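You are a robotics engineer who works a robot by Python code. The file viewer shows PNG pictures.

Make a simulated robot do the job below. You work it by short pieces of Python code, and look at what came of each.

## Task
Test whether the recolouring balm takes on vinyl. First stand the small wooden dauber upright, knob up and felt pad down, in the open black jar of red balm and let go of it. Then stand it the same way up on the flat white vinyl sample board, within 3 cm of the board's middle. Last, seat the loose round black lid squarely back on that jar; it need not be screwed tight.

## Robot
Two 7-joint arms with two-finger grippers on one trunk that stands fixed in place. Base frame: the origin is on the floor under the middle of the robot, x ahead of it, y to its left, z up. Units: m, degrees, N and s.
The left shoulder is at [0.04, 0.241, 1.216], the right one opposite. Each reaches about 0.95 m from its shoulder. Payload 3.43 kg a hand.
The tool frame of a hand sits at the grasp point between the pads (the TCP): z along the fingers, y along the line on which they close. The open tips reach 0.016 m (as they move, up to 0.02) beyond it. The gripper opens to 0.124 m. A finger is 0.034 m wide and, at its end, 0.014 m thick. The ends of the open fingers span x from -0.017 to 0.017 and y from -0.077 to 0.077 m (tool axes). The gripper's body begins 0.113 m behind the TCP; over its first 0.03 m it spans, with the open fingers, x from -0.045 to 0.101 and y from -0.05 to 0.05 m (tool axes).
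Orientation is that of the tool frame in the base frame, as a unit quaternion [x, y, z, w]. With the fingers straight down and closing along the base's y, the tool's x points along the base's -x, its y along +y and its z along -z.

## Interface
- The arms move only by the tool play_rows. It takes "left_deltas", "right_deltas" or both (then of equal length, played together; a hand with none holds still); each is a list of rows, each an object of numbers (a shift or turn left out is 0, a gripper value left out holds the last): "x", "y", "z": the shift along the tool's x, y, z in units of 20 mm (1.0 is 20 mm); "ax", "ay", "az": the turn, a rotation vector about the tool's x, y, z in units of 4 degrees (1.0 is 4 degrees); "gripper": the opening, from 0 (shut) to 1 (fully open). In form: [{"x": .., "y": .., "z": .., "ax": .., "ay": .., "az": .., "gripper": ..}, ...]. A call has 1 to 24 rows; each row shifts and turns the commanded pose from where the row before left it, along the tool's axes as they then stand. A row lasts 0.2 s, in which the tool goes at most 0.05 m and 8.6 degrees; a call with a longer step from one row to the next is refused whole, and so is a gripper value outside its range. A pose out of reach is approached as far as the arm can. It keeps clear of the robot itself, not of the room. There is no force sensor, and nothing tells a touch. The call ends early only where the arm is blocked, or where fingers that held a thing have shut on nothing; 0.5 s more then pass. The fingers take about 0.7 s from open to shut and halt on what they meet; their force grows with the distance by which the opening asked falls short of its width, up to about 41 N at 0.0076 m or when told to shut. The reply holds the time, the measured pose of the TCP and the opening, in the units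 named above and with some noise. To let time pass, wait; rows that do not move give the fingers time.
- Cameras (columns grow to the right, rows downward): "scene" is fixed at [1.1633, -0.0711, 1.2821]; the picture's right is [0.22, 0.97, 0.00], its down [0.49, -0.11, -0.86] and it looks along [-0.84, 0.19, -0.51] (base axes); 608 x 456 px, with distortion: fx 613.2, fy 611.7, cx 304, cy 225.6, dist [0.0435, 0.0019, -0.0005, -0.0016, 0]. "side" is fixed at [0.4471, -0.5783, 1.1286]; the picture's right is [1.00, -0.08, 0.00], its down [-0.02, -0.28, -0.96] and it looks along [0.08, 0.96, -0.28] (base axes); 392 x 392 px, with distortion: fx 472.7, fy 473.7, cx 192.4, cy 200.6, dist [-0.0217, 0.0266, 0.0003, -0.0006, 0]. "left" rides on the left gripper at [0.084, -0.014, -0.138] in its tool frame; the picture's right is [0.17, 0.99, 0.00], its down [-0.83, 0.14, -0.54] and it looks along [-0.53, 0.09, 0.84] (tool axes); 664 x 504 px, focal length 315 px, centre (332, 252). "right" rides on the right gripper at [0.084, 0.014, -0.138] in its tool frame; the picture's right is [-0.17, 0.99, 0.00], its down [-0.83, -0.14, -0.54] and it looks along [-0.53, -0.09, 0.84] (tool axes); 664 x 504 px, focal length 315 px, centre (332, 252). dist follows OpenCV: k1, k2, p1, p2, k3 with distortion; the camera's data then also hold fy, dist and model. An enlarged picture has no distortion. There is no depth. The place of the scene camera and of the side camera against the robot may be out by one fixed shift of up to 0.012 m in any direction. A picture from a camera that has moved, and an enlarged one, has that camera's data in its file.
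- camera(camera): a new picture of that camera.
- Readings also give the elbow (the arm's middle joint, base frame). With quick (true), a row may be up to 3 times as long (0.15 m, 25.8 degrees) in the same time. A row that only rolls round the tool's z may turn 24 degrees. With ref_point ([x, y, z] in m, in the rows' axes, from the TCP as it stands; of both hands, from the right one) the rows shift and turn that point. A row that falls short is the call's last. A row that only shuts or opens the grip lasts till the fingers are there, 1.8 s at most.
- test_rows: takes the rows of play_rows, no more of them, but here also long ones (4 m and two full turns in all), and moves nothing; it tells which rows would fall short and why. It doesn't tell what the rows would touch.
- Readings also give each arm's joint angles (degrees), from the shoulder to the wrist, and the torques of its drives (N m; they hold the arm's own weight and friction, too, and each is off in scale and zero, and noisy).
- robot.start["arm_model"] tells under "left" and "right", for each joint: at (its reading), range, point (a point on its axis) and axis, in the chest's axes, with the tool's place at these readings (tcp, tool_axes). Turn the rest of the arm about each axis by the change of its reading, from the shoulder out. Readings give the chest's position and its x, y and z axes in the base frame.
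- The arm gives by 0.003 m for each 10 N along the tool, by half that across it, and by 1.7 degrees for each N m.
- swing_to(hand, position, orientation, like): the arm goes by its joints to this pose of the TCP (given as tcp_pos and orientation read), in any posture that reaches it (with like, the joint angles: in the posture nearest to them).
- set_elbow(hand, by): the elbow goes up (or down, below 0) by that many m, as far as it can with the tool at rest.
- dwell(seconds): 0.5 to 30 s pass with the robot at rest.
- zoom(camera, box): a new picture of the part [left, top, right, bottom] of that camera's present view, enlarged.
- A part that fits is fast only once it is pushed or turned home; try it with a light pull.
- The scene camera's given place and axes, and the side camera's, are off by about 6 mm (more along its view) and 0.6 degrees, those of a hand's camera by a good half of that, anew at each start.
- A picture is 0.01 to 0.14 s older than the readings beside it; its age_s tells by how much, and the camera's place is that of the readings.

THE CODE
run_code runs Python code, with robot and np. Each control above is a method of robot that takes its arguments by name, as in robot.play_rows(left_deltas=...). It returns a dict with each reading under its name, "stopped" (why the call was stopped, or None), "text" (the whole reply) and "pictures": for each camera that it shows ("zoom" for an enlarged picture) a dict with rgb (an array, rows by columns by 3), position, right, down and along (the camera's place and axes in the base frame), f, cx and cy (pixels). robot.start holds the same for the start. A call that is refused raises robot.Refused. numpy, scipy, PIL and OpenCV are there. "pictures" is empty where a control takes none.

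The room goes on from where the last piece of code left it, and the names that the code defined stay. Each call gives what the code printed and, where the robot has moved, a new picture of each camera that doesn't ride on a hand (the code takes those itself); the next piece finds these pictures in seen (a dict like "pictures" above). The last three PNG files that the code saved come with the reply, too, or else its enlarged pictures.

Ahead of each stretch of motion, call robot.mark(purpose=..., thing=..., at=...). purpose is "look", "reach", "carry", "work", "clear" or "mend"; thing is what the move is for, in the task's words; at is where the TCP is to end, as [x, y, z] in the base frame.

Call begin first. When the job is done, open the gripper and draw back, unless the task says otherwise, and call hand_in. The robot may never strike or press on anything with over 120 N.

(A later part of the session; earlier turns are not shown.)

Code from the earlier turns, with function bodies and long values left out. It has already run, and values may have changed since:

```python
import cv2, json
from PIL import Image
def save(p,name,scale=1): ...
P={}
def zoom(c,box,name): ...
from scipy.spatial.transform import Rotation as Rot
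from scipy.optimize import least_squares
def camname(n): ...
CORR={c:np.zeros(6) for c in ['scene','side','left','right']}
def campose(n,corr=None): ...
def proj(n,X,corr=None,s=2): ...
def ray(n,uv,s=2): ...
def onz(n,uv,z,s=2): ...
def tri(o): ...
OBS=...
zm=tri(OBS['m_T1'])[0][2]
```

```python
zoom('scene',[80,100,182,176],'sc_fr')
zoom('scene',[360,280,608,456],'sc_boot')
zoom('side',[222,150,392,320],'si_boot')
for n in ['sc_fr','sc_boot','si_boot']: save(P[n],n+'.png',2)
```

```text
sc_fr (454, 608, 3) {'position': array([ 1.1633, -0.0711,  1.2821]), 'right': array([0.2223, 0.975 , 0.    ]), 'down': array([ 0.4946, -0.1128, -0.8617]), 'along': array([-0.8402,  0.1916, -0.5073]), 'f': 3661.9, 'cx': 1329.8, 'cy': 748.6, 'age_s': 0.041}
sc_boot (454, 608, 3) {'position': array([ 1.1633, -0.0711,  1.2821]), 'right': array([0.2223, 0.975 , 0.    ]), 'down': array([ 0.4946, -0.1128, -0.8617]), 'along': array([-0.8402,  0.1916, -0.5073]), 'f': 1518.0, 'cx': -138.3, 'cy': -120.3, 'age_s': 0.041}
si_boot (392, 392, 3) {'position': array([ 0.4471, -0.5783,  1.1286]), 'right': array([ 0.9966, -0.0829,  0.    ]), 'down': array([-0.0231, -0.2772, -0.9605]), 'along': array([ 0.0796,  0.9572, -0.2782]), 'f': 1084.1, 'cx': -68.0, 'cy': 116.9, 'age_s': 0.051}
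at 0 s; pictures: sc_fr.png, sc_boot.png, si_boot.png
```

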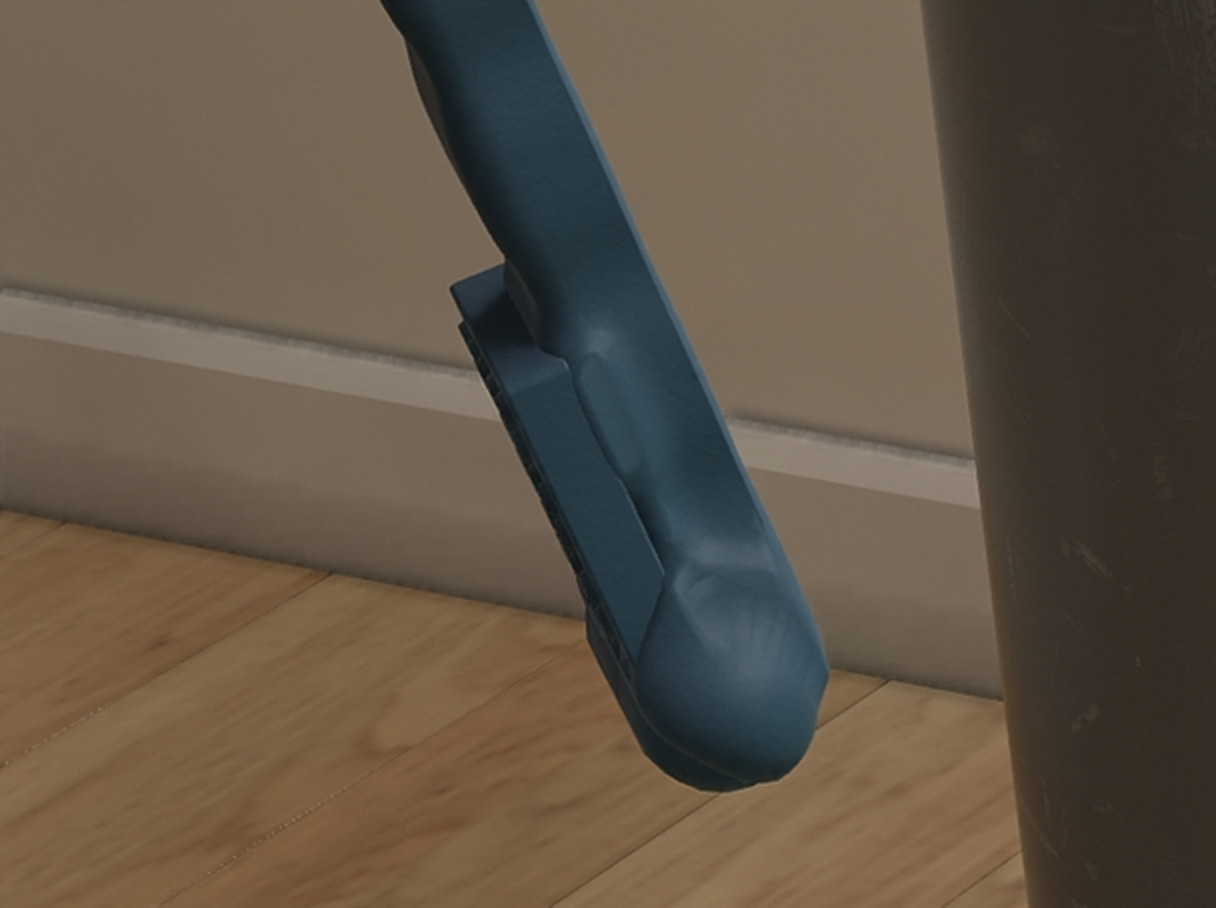

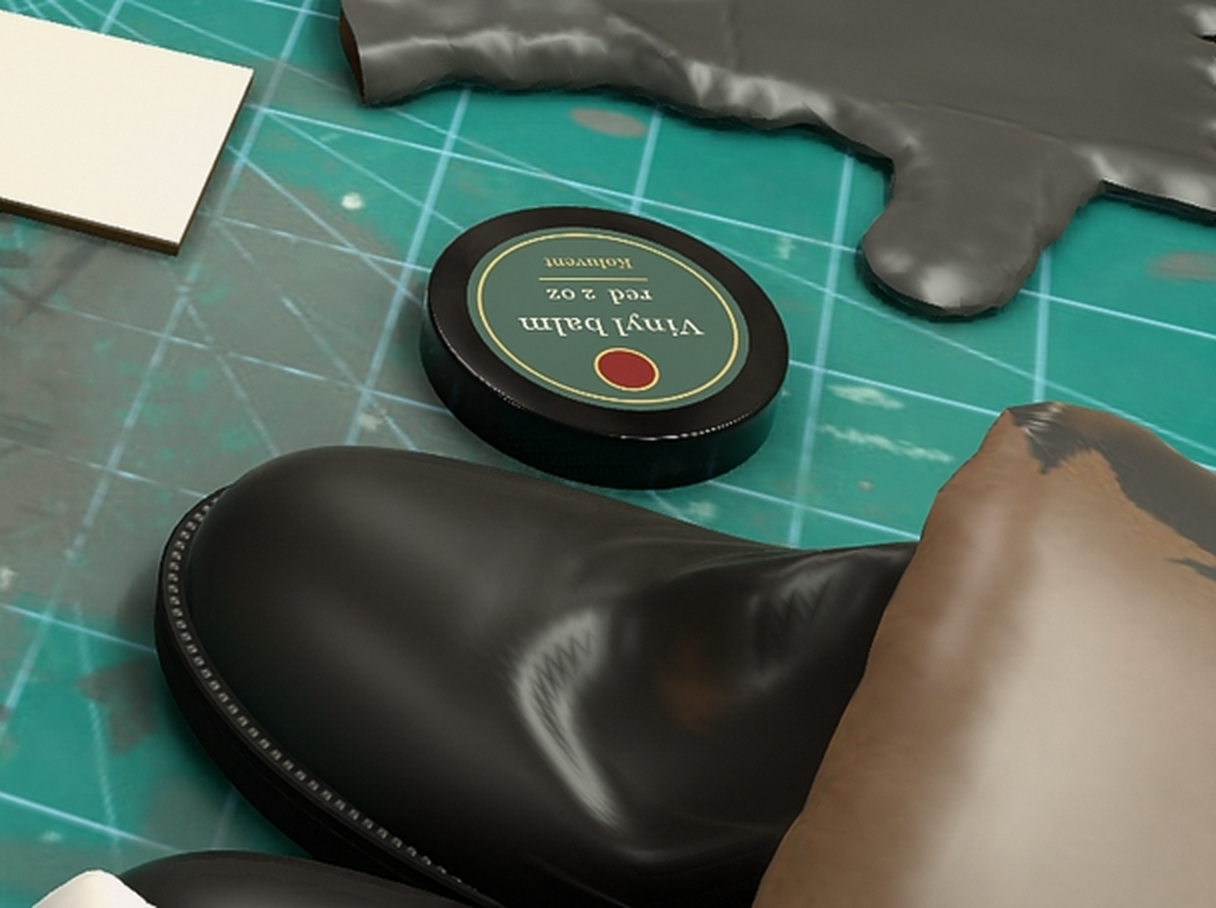

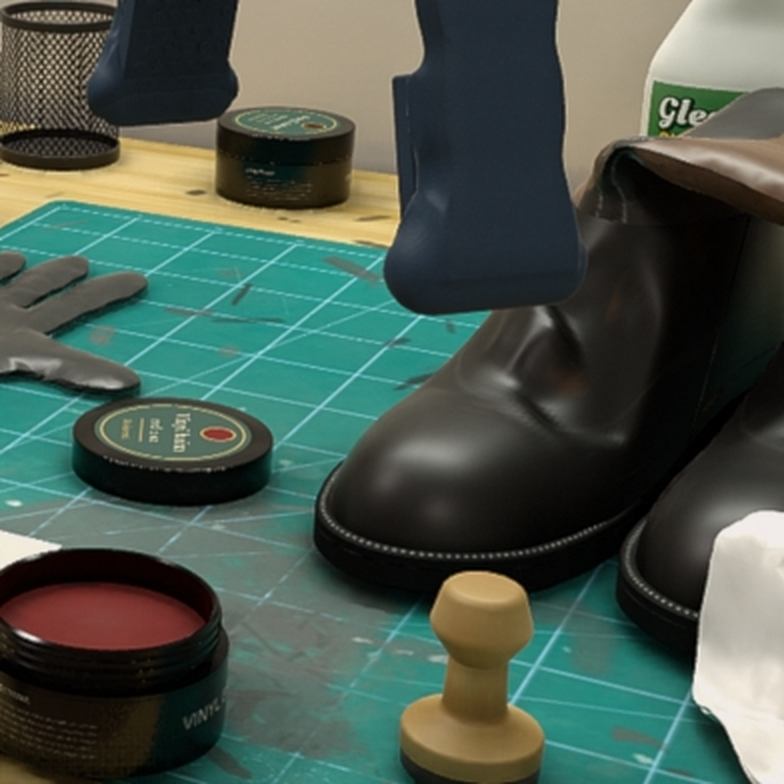

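```python
zoom('left',[410,210,530,320],'l_fp')
zoom('right',[160,215,280,325],'r_fm')
zoom('right',[410,180,530,290],'r_fp')
for n in ['l_fp','r_fm','r_fp']:
    im=P[n]['rgb'].astype(float)/255; Image.fromarray((255*im**0.7).astype(np.uint8)).resize((1328,1008),Image.LANCZOS).save(n+'.png')
```

```text
l_fp (504, 664, 3) {'position': array([0.3324, 0.2383, 1.1814]), 'right': array([-0.3519,  0.9361,  0.0003]), 'down': array([0.7888, 0.2963, 0.5386]), 'along': array([ 0.504 ,  0.1898, -0.8425]), 'f': 1442.3, 'cx': -300.3, 'cy': 192.4, 'age_s': 0.024}
r_fm (504, 664, 3) {'position': array([ 0.4867, -0.168 ,  1.1591]), 'right': array([-0.0238,  0.9997, -0.0006]), 'down': array([0.8423, 0.0204, 0.5386]), 'along': array([ 0.5384,  0.0123, -0.8426]), 'f': 1442.3, 'cx': 845.2, 'cy': 169.5, 'age_s': 0.044}
r_fp (504, 664, 3) {'position': array([ 0.4867, -0.168 ,  1.1591]), 'right': array([-0.0238,  0.9997, -0.0006]), 'down': array([0.8423, 0.0204, 0.5386]), 'along': array([ 0.5384,  0.0123, -0.8426]), 'f': 1442.3, 'cx': -300.3, 'cy': 329.9, 'age_s': 0.044}
at 0 s; pictures: l_fp.png, r_fm.png, r_fp.png
```

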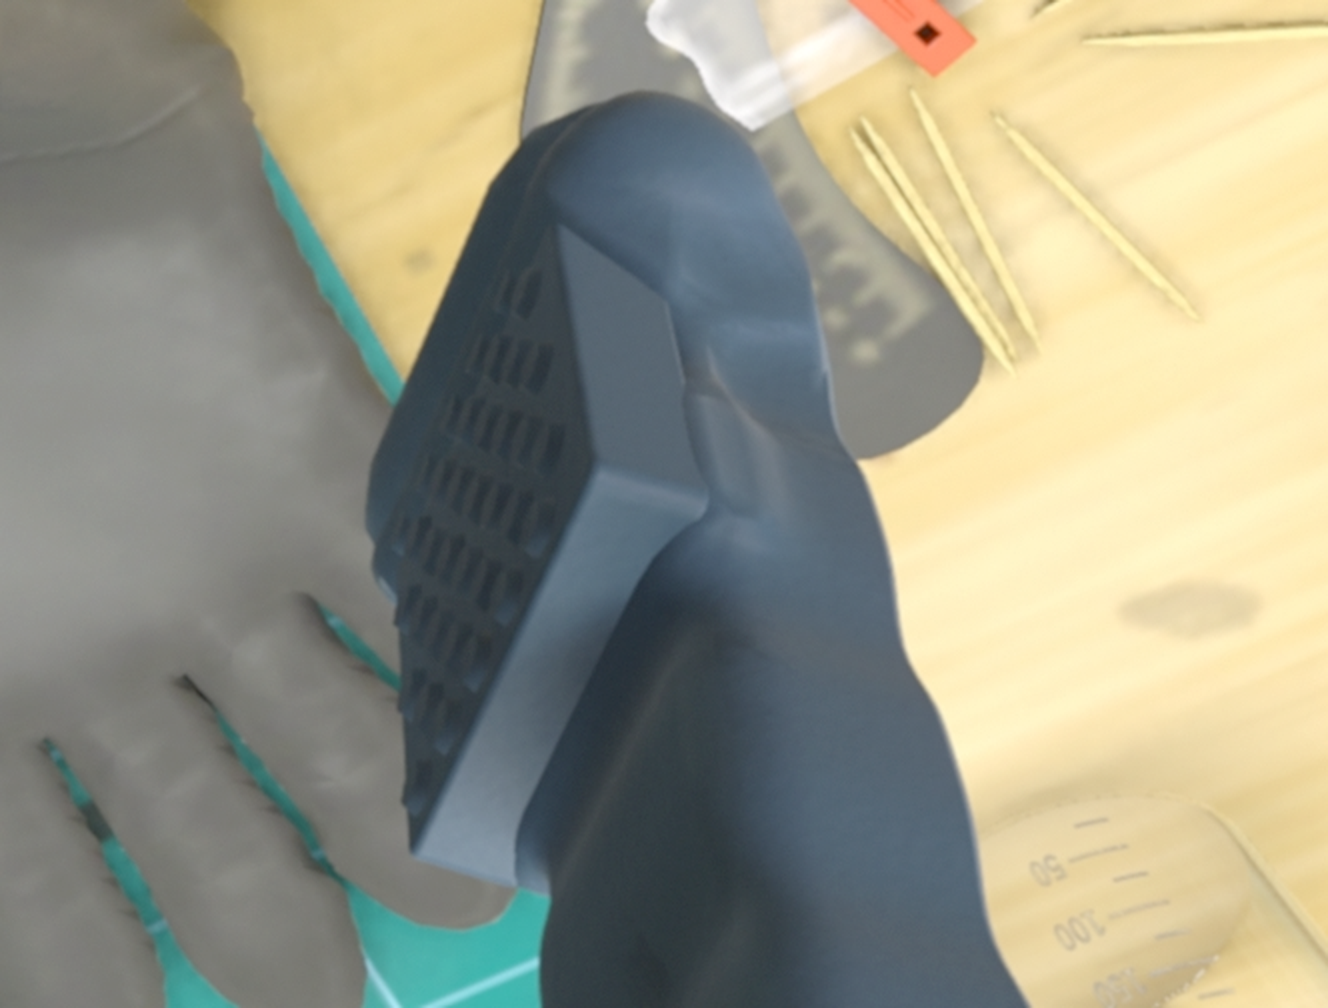

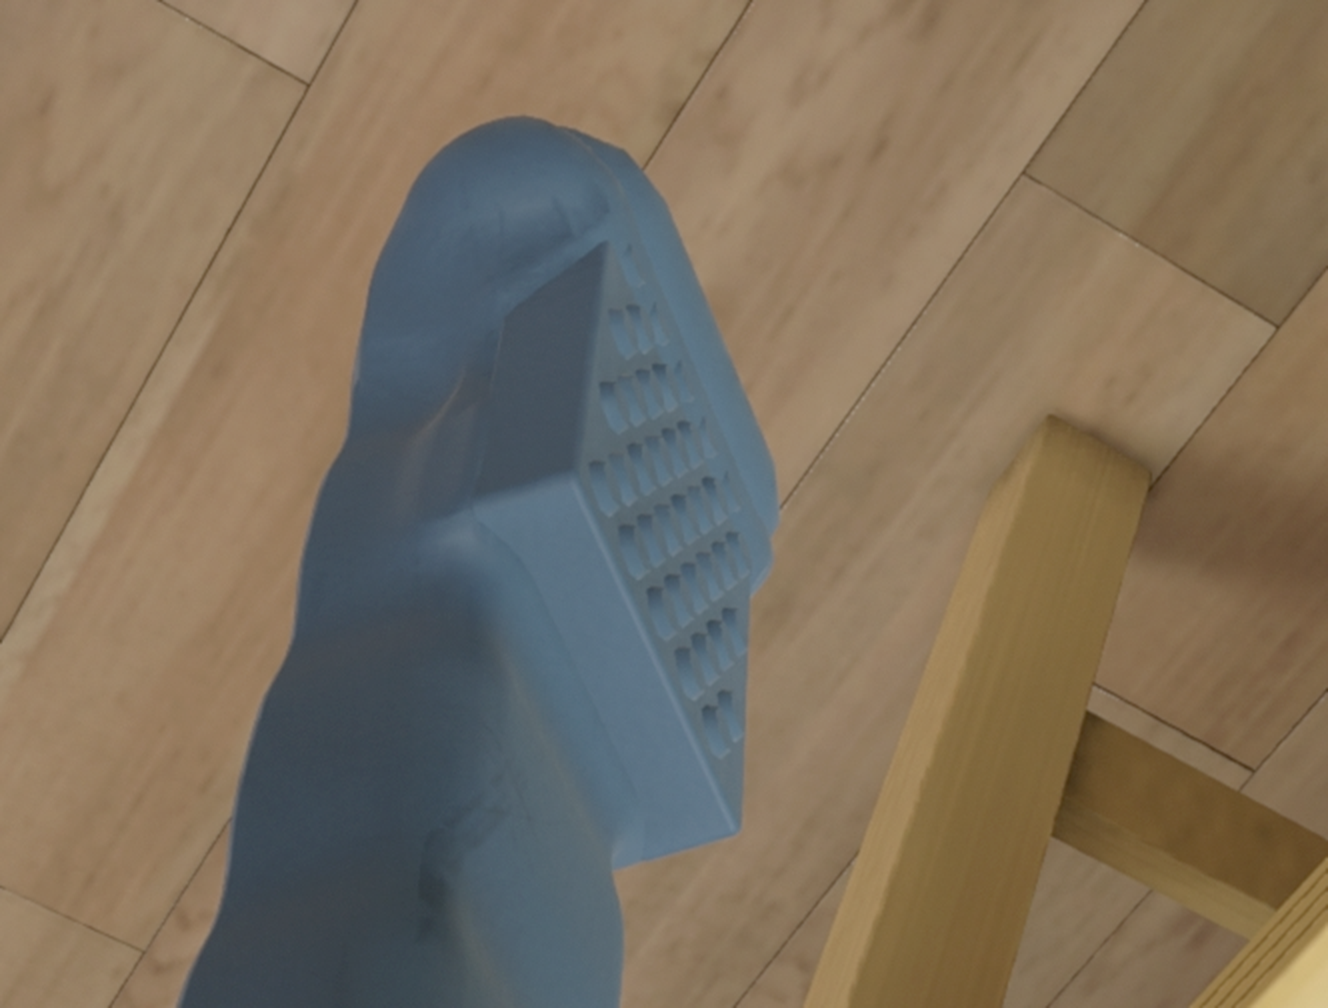

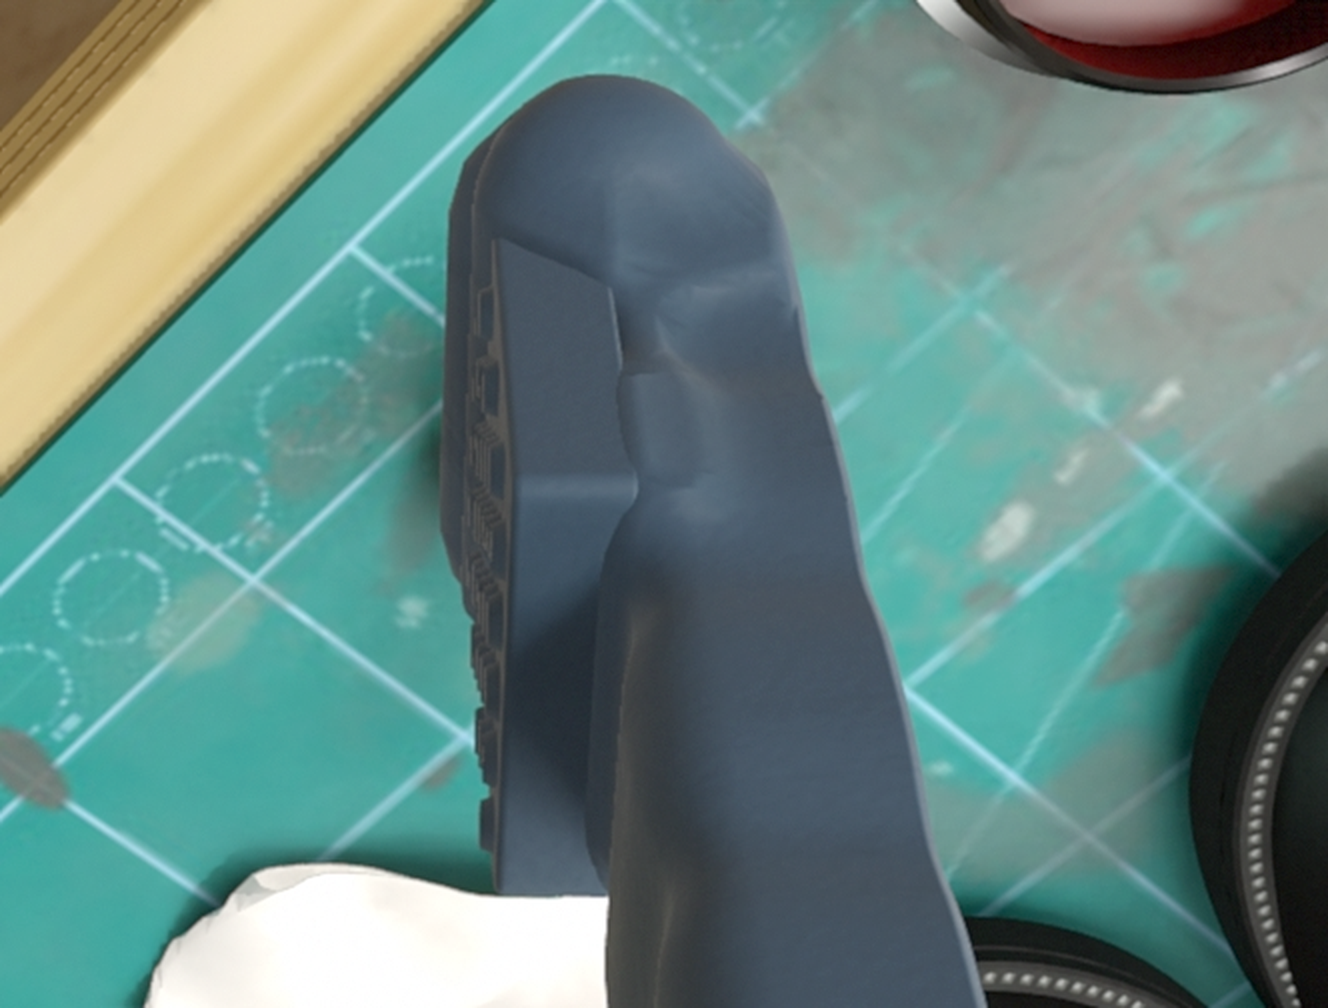

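```python
S=robot.start
TOOL={'L0':(np.array(S['left_tcp_pos']),Rot.from_quat(S['left_orientation']).as_matrix()),
      'R0':(np.array(S['right_tcp_pos']),Rot.from_quat(S['right_orientation']).as_matrix())}
for k,n in [('L0','l_w'),('R0','r_w')]:
    t,R=campose(n); tp,Rt=TOOL[k]; print(Rt.T@(t-tp)); print((Rt.T@R).T)
OBS['m_T6']['r_fp']=(352,247); OBS['m_T7']['r_fp']=(117,480)
PAD=[('R0','si_fr',1,1,(133,216)),('R0','si_fr',-1,1,(280,210)),('R0','si_fr',1,-1,(492,370)),
('L0','si_fl',1,1,(240,359)),('L0','si_fl',1,-1,(336,407)),
('L0','sc_fl',1,1,(919,346)),('L0','sc_fl',-1,1,(1023,385)),('L0','sc_fl',-1,-1,(354,466)),
('R0','sc_fr',1,1,(450,287)),('R0','sc_fr',-1,1,(509,397)),
('L0','l_w',1,-1,(686,570)),('L0','l_w',-1,-1,(703,833)),
('L0','l_fp',1,1,(598,465)),('L0','l_fp',-1,1,(412,855)),
('R0','r_fm',1,-1,(573,477)),('R0','r_fm',-1,-1,(739,832)),
('R0','r_fp',1,1,(515,480)),('R0','r_fp',-1,1,(497,893))]
def bundle(verbose=True):
    global CORR,PT,PADP,ZM,TOOLC
    cams=list(CORR); names=list(OBS); tools=list(TOOL)
    x0=np.concatenate([np.concatenate([CORR[c] for c in cams])]+[tri(OBS[k])[0] for k in names]+[np.zeros(6*len(tools)),[0.011,0.061,0.018,0.77]])
    def unpack(x):
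        corr={c:x[6*i:6*i+6] for i,c in enumerate(cams)}; o=6*len(cams)
        pts={k:x[o+3*i:o+3*i+3] for i,k in enumerate(names)}; o+=3*len(names)
        tc={k:x[o+6*i:o+6*i+6] for i,k in enumerate(tools)}
        return corr,pts,tc,x[-4:-1],x[-1]
    def res(x,show=False):
        corr,pts,tc,pad,zm=unpack(x); r=[]
        for k in names:
            for n,uv in OBS[k].items():
                e=proj(n,pts[k],corr)[0]-uv; r+=list(e/(6 if k=='dtop' else 1.5))
                if show and np.abs(e).max()>2.5: print(k,n,e)
            if k.startswith('m_'): r.append((pts[k][2]-zm)/0.0002)
        for t,n,sx,sy,uv in PAD:
            tp,Rt=TOOL[t]; X=tp+tc[t][:3]+Rt@Rot.from_rotvec(tc[t][3:]).apply([sx*pad[0],sy*pad[1],-pad[2]])
            e=proj(n,X,corr)[0]-uv; r+=list(e/2.0)
            if show: print(t,n,sx,sy,e)
        for c in cams:
            s=(0.008,0.6) if c in('scene','side') else (0.003,0.35)
            r+=list(corr[c][:3]/s[0])+list(corr[c][3:]/np.radians(s[1]))
        for t in tools: r+=list(tc[t][:3]/0.0007)+list(tc[t][3:]/np.radians(0.15))
        return np.array(r)
    sol=least_squares(res,x0,x_scale=0.001)
    if verbose: res(sol.x,True)
    CORR,PT,TOOLC,PADP,ZM=unpack(sol.x)
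    print('cost',sol.cost,len(sol.fun),len(x0))
    for c in cams: print(c,CORR[c][:3]*1000,np.degrees(CORR[c][3:]))
    for k in names: print(k,PT[k])
    print(TOOLC,PADP,ZM)
bundle()
```

```text
[ 0.0823 -0.0141 -0.1393]
[[ 0.1664  0.9861 -0.0003]
 [-0.8309  0.14   -0.5386]
 [-0.531   0.0899  0.8426]]
[ 0.0838  0.0135 -0.139 ]
[[-0.1636  0.9865  0.0006]
 [-0.8313 -0.1376 -0.5386]
 [-0.5312 -0.0886  0.8426]]
dtop l_w [0.3823 4.2363]
R0 si_fr 1 1 [-0.4236  1.5095]
R0 si_fr -1 1 [1.5041 0.304 ]
R0 si_fr 1 -1 [-0.179 -1.013]
L0 si_fl 1 1 [-0.2376  0.6021]
L0 si_fl 1 -1 [0.3065 0.2183]
L0 sc_fl 1 1 [-0.5965 -0.4436]
L0 sc_fl -1 1 [0.547  0.1135]
L0 sc_fl -1 -1 [-0.4109  0.0646]
R0 sc_fr 1 1 [2.0305 2.2071]
R0 sc_fr -1 1 [-2.3655 -2.4099]
L0 l_w 1 -1 [-0.3022  0.7001]
L0 l_w -1 -1 [ 0.286  -1.3467]
L0 l_fp 1 1 [-0.3146  0.1231]
L0 l_fp -1 1 [0.4826 0.1239]
R0 r_fm 1 -1 [-0.4353 -2.0915]
R0 r_fm -1 -1 [0.5016 1.4361]
R0 r_fp 1 1 [0.2248 0.9046]
R0 r_fp -1 1 [ 0.2375 -0.1389]
cost 28.341725874284574 172 82
scene [-0.6982  4.5678 20.7486] [-0.184   0.5419 -0.0421]
side [4.6775 4.7061 3.7266] [-0.4268 -0.261   0.0222]
left [1.0535 2.2524 3.4964] [-0.1023 -0.1342 -0.0351]
right [ 0.8415 -0.7671 -5.8803] [-0.0659 -0.3046 -0.1457]
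A [0.4595 0.1427 0.7676]
B [0.5243 0.0962 0.7675]
C [0.5883 0.186  0.7673]
D [0.5235 0.2322 0.7674]
dot [0.6687 0.2671 0.7787]
dtop [0.691  0.02   0.8257]
m_fan [0.4364 0.1781 0.7626]
m_T1 [0.4585 0.1239 0.7627]
m_T2 [0.4991 0.0948 0.7627]
m_X [0.6452 0.2127 0.7627]
m_blob [0.5774 0.2385 0.7627]
m_T5 [0.6213 0.0072 0.7627]
m_T6 [ 0.662  -0.0218  0.7627]
m_T7 [ 0.7028 -0.051   0.7627]
{'L0': array([ 0.0003,  0.0002,  0.0006,  0.001 , -0.0001, -0.    ]), 'R0': array([-0.0002, -0.0004, -0.0006, -0.0001,  0.0017, -0.004 ])} [0.0125 0.056  0.0237] 0.762687292895063
at 0 s; pictures: none, as the robot has not moved
```

```python
def toolpose(t):
    tp,Rt=TOOL[t]; return tp+TOOLC[t][:3], Rt@Rot.from_rotvec(TOOLC[t][3:]).as_matrix()
for t,n,uv,y in [('L0','si_fl',(441,681),-0.0695),('L0','si_fl',(290,585),0.0695),('R0','si_fr',(166,435),0.0695),('R0','si_fr',(623,700),-0.0695)]:
    tp,Rt=toolpose(t); o,d=ray(n,uv); o=Rt.T@(o-tp); d=Rt.T@d
    X=o+d*(y-o[1])/d[1]; a=np.arctan2(d[2],d[1]); print(t,X, X[2]-0.0075/np.cos(a)+0.0075)
# pad lower corner in hand cams
for t,n,uv in [('L0','l_fp',(558,225)),('R0','r_fm',(607,241)),('R0','r_fp',(497,238))]:
    tp,Rt=toolpose(t); o,d=ray(n,uv); o=Rt.T@(o-tp); d=Rt.T@d
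    print(t,o+d*(PADP[0]-o[0])/d[0])
# finger profile from sc_fr on plane x=-0.0125
for uv in [(509,397),(638,660),(650,720),(700,762),(760,782),(800,760),(829,675),(740,460)]:
    tp,Rt=toolpose('R0'); o,d=ray('sc_fr',uv); o=Rt.T@(o-tp); d=Rt.T@d
    print(uv,o+d*(-0.0115-o[0])/d[0])
```

```text
L0 [ 0.0007 -0.0695  0.0145] 0.014469269933089814
L0 [0.004  0.0695 0.0145] 0.014491766943279168
R0 [-0.0004  0.0695  0.0146] 0.014355368942930102
R0 [-0.0007 -0.0695  0.015 ] 0.01443794784228547
L0 [0.0125 0.0629 0.0014]
R0 [ 0.0125 -0.0627  0.0015]
R0 [0.0125 0.0629 0.0014]
(509, 397) [-0.0115  0.0563 -0.0231]
(638, 660) [-0.0115  0.0633  0.0012]
(650, 720) [-0.0115  0.0635  0.0066]
(700, 762) [-0.0115  0.0671  0.0111]
(760, 782) [-0.0115  0.0717  0.0138]
(800, 760) [-0.0115  0.0752  0.0124]
(829, 675) [-0.0115  0.0785  0.0053]
(740, 460) [-0.0115  0.0737 -0.0148]
at 0 s; pictures: none, as the robot has not moved
```

```python
def fitcirc(obs,z0,fixz=False,c=None):
    def f(x):
        z=z0 if fixz else x[2]; cc=x[:2] if c is None else np.array(c)
        return [np.linalg.norm(onz(n,uv,z)[:2]-cc)-x[3] for n,l in obs.items() for uv in l]
    pts=np.array([onz(n,uv,z0) for n,l in obs.items() for uv in l])
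    s=least_squares(f,[*pts.mean(0)[:2],z0,0.03],x_scale=0.001); return s.x,np.std(s.fun)
rim_in={'sc_j':[(620,58),(243,275),(972,278),(610,513),(400,473),(830,467),(400,100),(830,104)],'si_j':[(105,230),(682,255),(390,373),(390,117),(200,328),(600,337)]}
print('rim in',fitcirc(rim_in,0.805))
J=fitcirc(rim_in,0.805)[0]
rim_out={'sc_j':[(620,45),(400,82),(846,95),(940,172),(280,170)],'si_j':[(390,108),(200,132),(600,153),(120,178),(670,203)]}
print('rim out',fitcirc(rim_out,J[2],True,J[:2]))
balm={'sc_j':[(610,148),(258,335),(958,338),(400,195),(820,195),(310,255),(900,252)],'si_j':[(122,270),(660,298),(390,198),(200,222),(560,228)]}
print('balm',fitcirc(balm,0.79),fitcirc(balm,0.79,c=J[:2]))
base={'sc_j':[(610,877),(400,842),(800,845),(950,750),(270,752)],'si_j':[(430,703),(600,675),(690,620),(100,612)]}
print('base',fitcirc(base,ZM,True))
lidring={'sc_b':[(416,360),(852,435),(600,262),(690,541),(500,478),(780,320)],'si_l':[(200,335),(574,352),(380,274),(390,411)],'l_w':[(1019,855),(1226,865),(1115,776),(1128,939)]}
print('lid ring',fitcirc(lidring,0.7787))
lidtop={'sc_b':[(330,365),(938,445),(590,215),(700,602)],'si_l':[(128,340),(648,370),(380,252),(400,443)],'l_w':[(981,855),(1128,965)]}
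print('lid top',fitcirc(lidtop,0.7787))
lidbot={'sc_b':[(680,686),(500,640),(850,650)],'si_l':[(400,536),(200,497),(600,497)]}
print('lid bot',fitcirc(lidbot,ZM,True))
felt={'sc_d':[(600,825),(450,790),(750,788),(370,712),(830,705)],'si_d':[(430,680),(300,655),(550,664),(240,608),(580,643)]}
print('felt top',fitcirc(felt,0.768))
D0=fitcirc(felt,0.768)[0]
def rz(n,uv,c):
    o,d=ray(n,uv); s=np.dot(np.array(c[:2])-o[:2],d[:2])/np.dot(d[:2],d[:2]); X=o+s*d
    return round(float(np.linalg.norm(X[:2]-c[:2])),4),round(float(X[2]-ZM),4)
for n,uv in [('si_d',(302,255)),('si_d',(569,285)),('si_d',(335,172)),('si_d',(548,192)),('si_d',(351,355)),('si_d',(503,372)),('si_d',(333,455)),('si_d',(501,478)),('si_d',(226,525)),('si_d',(597,565)),('sc_d',(413,275)),('sc_d',(774,275)),('sc_d',(349,595)),('sc_d',(847,590))]: print(n,uv,rz(n,uv,D0))
BC=np.mean([PT[k] for k in 'ABCD'],0); print('board',BC)
# boots & glove
print('boot top',tri({'sc_boot':(1030,415),'si_boot':(612,150)}))
for uv in [(617,940),(640,870),(700,840),(760,832),(850,865),(950,940),(1000,1000)]: print('boot sole',onz('l_w',uv,ZM))
for uv in [(862,250),(900,305),(960,322),(1010,305),(365,105),(600,97),(800,128)]: print('glove',onz('sc_boot',uv,ZM))
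print('white glove',tri({'l_w':(130,885),'r_fp':(280,870),'sc_boot':(90,875)}))
```

```text
rim in (array([0.5802, 0.0637, 0.8053, 0.0364]), np.float64(0.00037856044444805345))
rim out (array([0.5695, 0.0792, 0.8053, 0.0385]), np.float64(0.00042869800649038417))
balm (array([0.5803, 0.0636, 0.7938, 0.0359]), np.float64(0.00030733240383084426)) (array([  0.5684, -14.5742,   0.7937,   0.0359]), np.float64(0.00032337990341680235))
base (array([0.58  , 0.0638, 0.7626, 0.0415]), np.float64(0.0003926972589638743))
lid ring (array([0.6497, 0.2716, 0.7789, 0.0305]), np.float64(0.0004221855171848104))
lid top (array([0.6498, 0.2711, 0.7785, 0.0423]), np.float64(0.00037500371005145297))
lid bot (array([0.6492, 0.2722, 0.7627, 0.0426]), np.float64(0.0003367950210064598))
felt top (array([0.6911, 0.02  , 0.7697, 0.0221]), np.float64(0.0003233394568625071))
si_d (302, 255) (0.0151, 0.0503)
si_d (569, 285) (0.0161, 0.051)
si_d (335, 172) (0.012, 0.0618)
si_d (548, 192) (0.0127, 0.0627)
si_d (351, 355) (0.0084, 0.0377)
si_d (503, 372) (0.0095, 0.0382)
si_d (333, 455) (0.0095, 0.0239)
si_d (501, 478) (0.0104, 0.024)
si_d (226, 525) (0.0216, 0.0126)
si_d (597, 565) (0.0224, 0.0144)
sc_d (413, 275) (0.0157, 0.0514)
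sc_d (774, 275) (0.0154, 0.0503)
sc_d (349, 595) (0.0223, 0.0137)
sc_d (847, 590) (0.0219, 0.0126)
board [0.5239 0.1643 0.7674]
boot top (array([0.8184, 0.2429, 0.9055]), [np.float64(0.5), np.float64(0.5)])
boot sole [0.7514 0.1283 0.7627]
boot sole [0.7196 0.1318 0.7627]
boot sole [0.7011 0.1478 0.7627]
boot sole [0.6914 0.1647 0.7627]
boot sole [0.6944 0.1932 0.7627]
boot sole [0.7133 0.2292 0.7627]
boot sole [0.7329 0.2503 0.7627]
glove [0.6252 0.3587 0.7627]
glove [0.6465 0.3565 0.7627]
glove [0.6556 0.3675 0.7627]
glove [0.6527 0.3835 0.7627]
glove [0.5395 0.2589 0.7627]
glove [0.5505 0.3236 0.7627]
glove [0.5754 0.3701 0.7627]
white glove (array([0.7743, 0.0241, 0.7819]), [np.float64(33.0), np.float64(39.6), np.float64(68.9)])
at 0 s; pictures: none, as the robot has not moved
```

```python
from scipy.spatial.transform import Slerp
from scipy.special import comb
def ori(yaw,tilt):
    R0=np.diag([-1.,1.,-1.])
    return Rot.from_euler('z',yaw,degrees=True).as_matrix()@Rot.from_euler('y',-tilt,degrees=True).as_matrix()@R0
CMD={'p':toolpose('L0')[0].copy(),'R':ori(10.95,0),'g':1.0}
def bez(ctrl,u):
    ctrl=np.array(ctrl);n=len(ctrl)-1; u=np.atleast_1d(u)
    return sum(comb(n,i)*((1-u)**(n-i)*u**i)[:,None]*ctrl[i] for i in range(n+1))
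def plan(ctrl,R1=None,g1=None,n=10,st=None,gwin=(0,1),rwin=(0,1)):
    st=st or CMD; p,R,g=st['p'],st['R'],st['g']; R1=R if R1 is None else R1
    C=bez([p]+list(ctrl),np.linspace(0,1,400)); L=np.r_[0,np.cumsum(np.linalg.norm(np.diff(C,axis=0),axis=1))]
    sl=Slerp([0,1],Rot.from_matrix([R,R1])); rows=[];pts=[];g0=g
    for i in range(1,n+1):
        s=0.5-0.5*np.cos(np.pi*i/n)
        q=np.array([np.interp(s*L[-1],L,C[:,k]) for k in range(3)]); Rq=sl(np.clip((s-rwin[0])/(rwin[1]-rwin[0]),0,1)).as_matrix()
        d=R.T@(q-p)/0.02; w=np.degrees(Rot.from_matrix(R.T@Rq).as_rotvec())/4
        row=dict(zip(['x','y','z','ax','ay','az'],[float(v) for v in [*d,*w]]))
        if g1 is not None:
            g=float(g0+(g1-g0)*np.clip((i/n-gwin[0])/(gwin[1]-gwin[0]),0,1)); row['gripper']=g
        rows.append(row);pts.append(q);p,R=q,Rq
    return rows,{'p':p,'R':R,'g':g},np.array(pts)
def report(r):
    global LAST; LAST=r
    p=np.array(r['left_tcp_pos']);R=Rot.from_quat(r['left_orientation']).as_matrix()
    print('t',r['t'],'stopped',r['stopped'],'pos',p,'err mm',(p-CMD['p'])*1000,'rot err',np.degrees(Rot.from_matrix(R@CMD['R'].T).as_rotvec()),'open',r['left_opening'])
    print(r['left_joint angles'],r['left_joint torques'],r['left_elbow'])
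def play(rows,st):
    r=robot.play_rows(left_deltas=rows); CMD.update(st); report(r); return r
RD=ori(-20,18); print(RD, CMD['R'])
DC=np.array([0.6913,0.020]); JC=np.array([0.5802,0.0637]); LC=np.array([0.6497,0.2715])
knob=np.array([*DC,ZM+0.0505]); GD=knob+0.004*RD[:,2]
PRE=GD-0.055*RD[:,2]
rows,st,pts=plan([PRE-0.10*RD[:,2],PRE],RD,0.6,n=15)
print(pts); print(max(np.linalg.norm([r['x'],r['y'],r['z']]) for r in rows)*0.02)
ex=[];s=st
for tgt,R in [(GD,RD),(GD+[0,0,0.07],RD),(np.array([*JC,0.84]),RD),(np.array([*BC[:2],0.88]),RD),(np.array([*BC[:2],0.815]),RD),(np.array([*LC,0.87]),ori(-20,0)),(np.array([*LC,0.78]),ori(-20,0)),(np.array([*JC,0.87]),ori(-20,0)),(np.array([*JC,0.81]),ori(-20,0))]:
    a,s,_=plan([tgt],R,n=1,st=s); ex+=a
print(robot.test_rows(left_deltas=rows+ex)['text'])
for uv in [(280,870),(160,950),(600,897)]: print('white glove',onz('r_fp',uv,0.775))
```

```text
[[-0.8937  0.342   0.2904]
 [ 0.3253  0.9397 -0.1057]
 [-0.309   0.     -0.9511]] [[-0.9818 -0.19    0.    ]
 [-0.19    0.9818  0.    ]
 [ 0.      0.     -1.    ]]
[[0.414  0.2651 1.0416]
 [0.4232 0.256  1.0382]
 [0.4381 0.2414 1.0325]
 [0.4581 0.2219 1.0247]
 [0.4822 0.1986 1.0146]
 [0.5093 0.1725 1.0024]
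 [0.5382 0.1449 0.9883]
 [0.5674 0.1174 0.9722]
 [0.5956 0.0913 0.9544]
 [0.6213 0.0682 0.9352]
 [0.6431 0.0494 0.9152]
 [0.6595 0.0362 0.8954]
 [0.67   0.0288 0.878 ]
 [0.6751 0.026  0.866 ]
 [0.6765 0.0254 0.8617]]
0.043289742484545056
left hand would fall short: row 21, 22, 23 (row 21: joint 7 at its end (1 is at the shoulder); short by 0.054 m and 5.0 degrees; another posture of the arm reaches the last pose)
white glove [ 0.7697 -0.0156  0.775 ]
white glove [ 0.7872 -0.0329  0.775 ]
white glove [0.7738 0.0391 0.775 ]
at 0 s; pictures: scene, side
```

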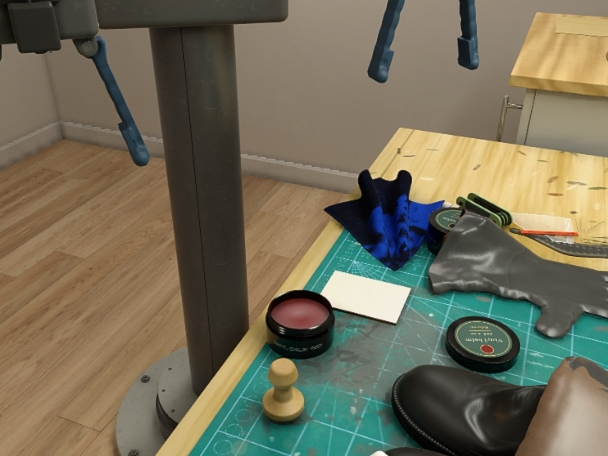

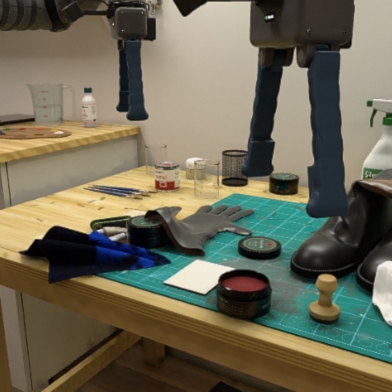

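```python
AM=S['arm_model']['left']; CH=np.array(S['chest position'])
def fk(q):
    T=np.eye(4); pts=[]
    for i in range(7):
        a=np.array(AM['axis'][i]);a=a/np.linalg.norm(a);pt=np.array(AM['point'][i])
        pts.append(T[:3,:3]@pt+T[:3,3]+CH)
        Ri=Rot.from_rotvec(a*np.radians(q[i]-AM['at'][i])).as_matrix(); Ti=np.eye(4);Ti[:3,:3]=Ri;Ti[:3,3]=pt-Ri@pt; T=T@Ti
    return T[:3,:3]@np.array(AM['tcp'])+T[:3,3]+CH, T[:3,:3]@np.array(AM['tool_axes']).T, np.array(pts)
def ik(p,R,q0):
    def f(q):
        a,b,_=fk(q); return np.r_[(a-p)*1000,np.degrees(Rot.from_matrix(b@R.T).as_rotvec())*5,(q-q0)*0.02]
    return least_squares(f,q0).x
def seq(yd,td,yl,tl,show=False):
    RD=ori(yd,td);RL=ori(yl,tl);GD=knob+0.004*RD[:,2]
    W=[(GD-0.055*RD[:,2],RD),(GD,RD),(GD+[0,0,0.07],RD),(np.array([*JC,0.88]),RD),(np.array([*JC,0.84]),RD),(np.array([*BC[:2],0.88]),RD),(np.array([*BC[:2],0.815]),RD),(np.array([*LC,0.87]),RL),(np.array([*LC,0.78]),RL),(np.array([*JC,0.87]),RL),(np.array([*JC,0.81]),RL),(np.array([*JC,0.95]),RL)]
    ex=[];s=CMD;q=np.array(AM['at'])
    for tgt,R in W:
        a,s,_=plan([tgt],R,n=2,st=s); ex+=a
        if show: q=ik(tgt,R,q); print(np.round(q),fk(q)[2][3])
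    print(yd,td,yl,tl,robot.test_rows(left_deltas=ex)['text'])
seq(-15,18,0,0,True)
for a in [(-15,18,-10,0),(-15,18,10,0),(-5,18,0,0),(-5,18,10,0),(0,18,20,0)]: seq(*a)
```

```text
[  76.   14.  -87.   70. -139.   85. -161.] [0.3923 0.3005 1.1317]
[  72.   10.  -87.   60. -139.   78. -164.] [0.388  0.2726 1.1036]
[  78.   12.  -87.   65. -137.   85. -164.] [0.3968 0.2867 1.1427]
[  77.   28.  -89.   99. -145.   92. -149.] [0.3683 0.3862 1.1392]
[  73.   27.  -90.   96. -147.   88. -148.] [0.3639 0.3822 1.1163]
[  75.   46.  -89.  115. -145.   90. -149.] [0.3066 0.4836 1.1457]
[  68.   45.  -91.  111. -150.   83. -147.] [0.302  0.4763 1.1119]
[  79.   34.  -87.   66. -128.  101. -179.] [0.354  0.4217 1.1565]
[  71.   31.  -86.   59. -129.   91. -178.] [0.3528 0.4003 1.1086]
[  77.   20.  -87.   79. -134.  105. -153.] [0.3867 0.335  1.1405]
[  72.   18.  -88.   75. -136.   99. -153.] [0.3798 0.3262 1.1064]
[  85.   21.  -86.   82. -131.  112. -155.] [0.3924 0.3401 1.1884]
-15 18 0 0 every row is in reach
-15 18 -10 0 left hand would fall short: row 16, 17, 18, 19 (row 16: joint 7 at its end (1 is at the shoulder); short by 0.027 m and 3.0 degrees; another posture of the arm reaches the last pose)
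-15 18 10 0 every row is in reach
-5 18 0 0 every row is in reach
-5 18 10 0 every row is in reach
0 18 20 0 every row is in reach
at 0 s; pictures: scene, side
```

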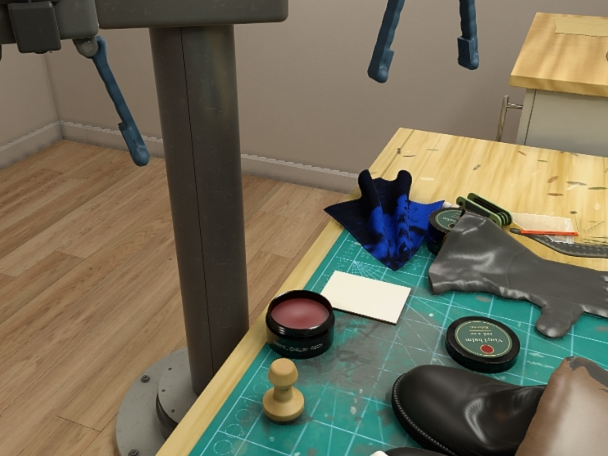

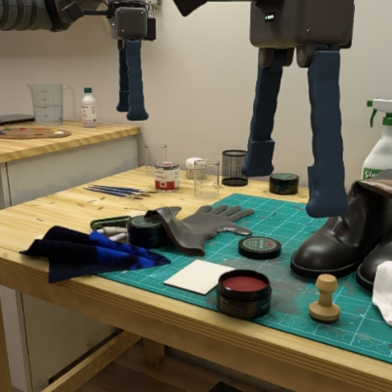

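```python
RD=ori(-10,18); GD=knob+0.004*RD[:,2]; PRE=GD-0.055*RD[:,2]
rows,st,pts=plan([PRE-0.11*RD[:,2],PRE],RD,0.6,n=15)
t=robot.test_rows(left_deltas=rows)['text']; print(t)
assert 'every row' in t
robot.mark(purpose='reach',thing='small wooden dauber',at=[float(v) for v in GD])
r=play(rows,st)
def zoom(c,box,name,sv=True):
    r=robot.zoom(camera=c,box=box); p=r['pictures']['zoom']; P[name]=p
    if sv: save(p,name+'.png',2)
    return p
def hand(name,sv=True):
    p=robot.camera(camera='left')['pictures']['left']; P[name]=p
    if sv: save(p,name+'.png',2)
    return p
def circle(c,z,r,n=72):
    a=np.linspace(0,2*np.pi,n,endpoint=False); return np.stack([c[0]+r*np.cos(a),c[1]+r*np.sin(a),np.full(n,z)],1)
def overlay(n,sets,gamma=0.8):
    im=(255*(P[n]['rgb']/255.)**gamma).astype(np.uint8); im=cv2.resize(im,None,fx=2,fy=2,interpolation=cv2.INTER_CUBIC)
    for X,col in sets:
        for u in proj(n,X): cv2.circle(im,(int(round(u[0]-.5)),int(round(u[1]-.5))),1,col,-1)
    Image.fromarray(im).save(n+'.png')
def dauber(c,z): return np.vstack([circle(c,z+0.0505,0.0156,36),circle(c,z+0.063,0.0115,36),circle(c,z+0.007,0.022,48),circle(c,z,0.0215,48)])
def jar(): return np.vstack([circle(JC,0.8053,0.0364),circle(JC,0.8053,0.0385),circle(JC,ZM,0.0415)])
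hand('l_1'); overlay('l_1',[(dauber(DC,ZM),(255,0,0)),(jar(),(0,255,0))])
zoom('scene',[200,260,400,430],'sc_1'); overlay('sc_1',[(dauber(DC,ZM),(255,0,0)),(np.array([CMD['p']+k*RD[:,1] for k in np.linspace(-0.037,0.037,31)]),(255,255,0))])
```

```text
every row is in reach
t 3.6 stopped None pos [0.6751 0.0237 0.8624] err mm [-0.6796  0.9633  0.7088] rot err [-0.1292  0.1079 -0.1284] open 0.074
[79.6, 13.5, -92.9, 69.8, -135.3, 82.4, -153.1] [22.9, 0.43, 9.16, -0.18, -0.31, -0.28, 0.07] [0.3951, 0.2988, 1.1482]
at 4 s; pictures: scene, side, l_1.png, sc_1.png
```

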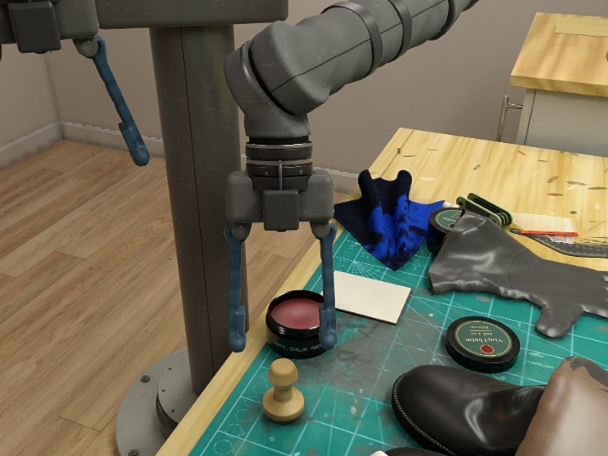

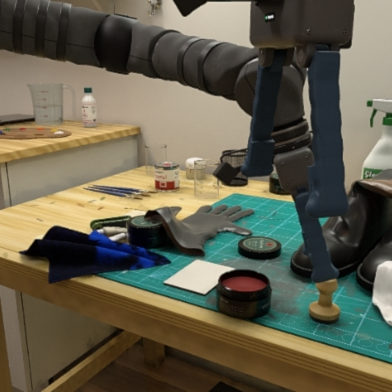

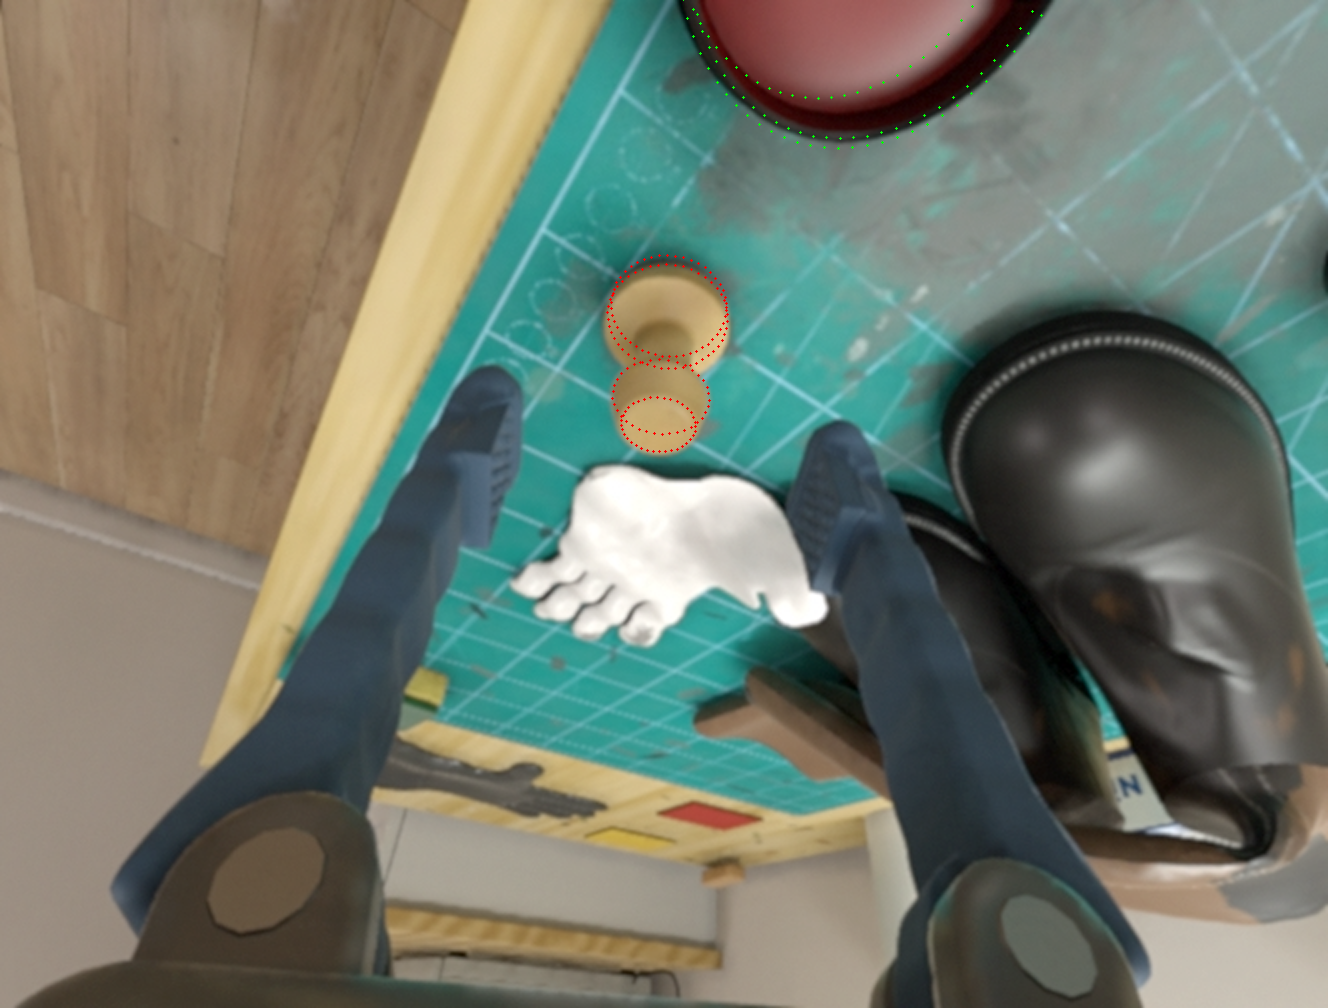

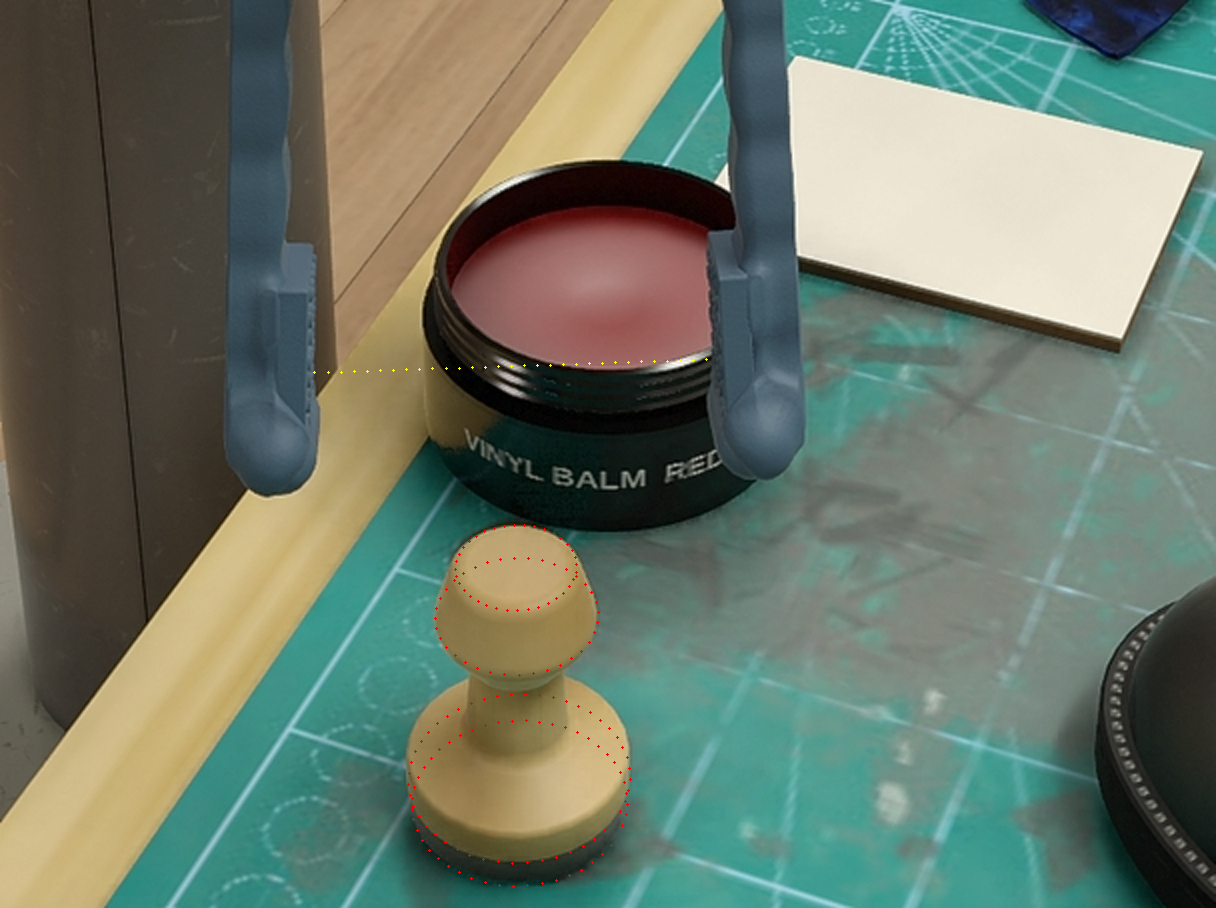

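```python
rows,st,_=plan([GD],g1=0.46,n=5)
rows+=[{'gripper':0.2}]; st['g']=0.2
r=play(rows,st)
hand('l_2'); zoom('left',[250,170,420,300],'l_2'); overlay('l_2',[(dauber(DC,ZM),(255,0,0))])
zoom('scene',[215,325,355,430],'sc_2'); overlay('sc_2',[(dauber(DC,ZM),(255,0,0))])
zoom('side',[280,245,364,329],'si_2'); overlay('si_2',[(dauber(DC,ZM),(255,0,0))])
```

```text
t 5.8 stopped None pos [0.6929 0.0194 0.8103] err mm [ 0.3827 -0.3854  0.9169] rot err [-0.0442 -0.0131  0.0037] open 0.0247
[75.0, 9.2, -93.2, 59.4, -134.6, 76.0, -155.4] [22.99, -0.06, 8.24, -0.01, -0.18, -0.15, 0.02] [0.395, 0.2693, 1.1203]
at 6 s; pictures: scene, side, l_2.png, sc_2.png, si_2.png
```

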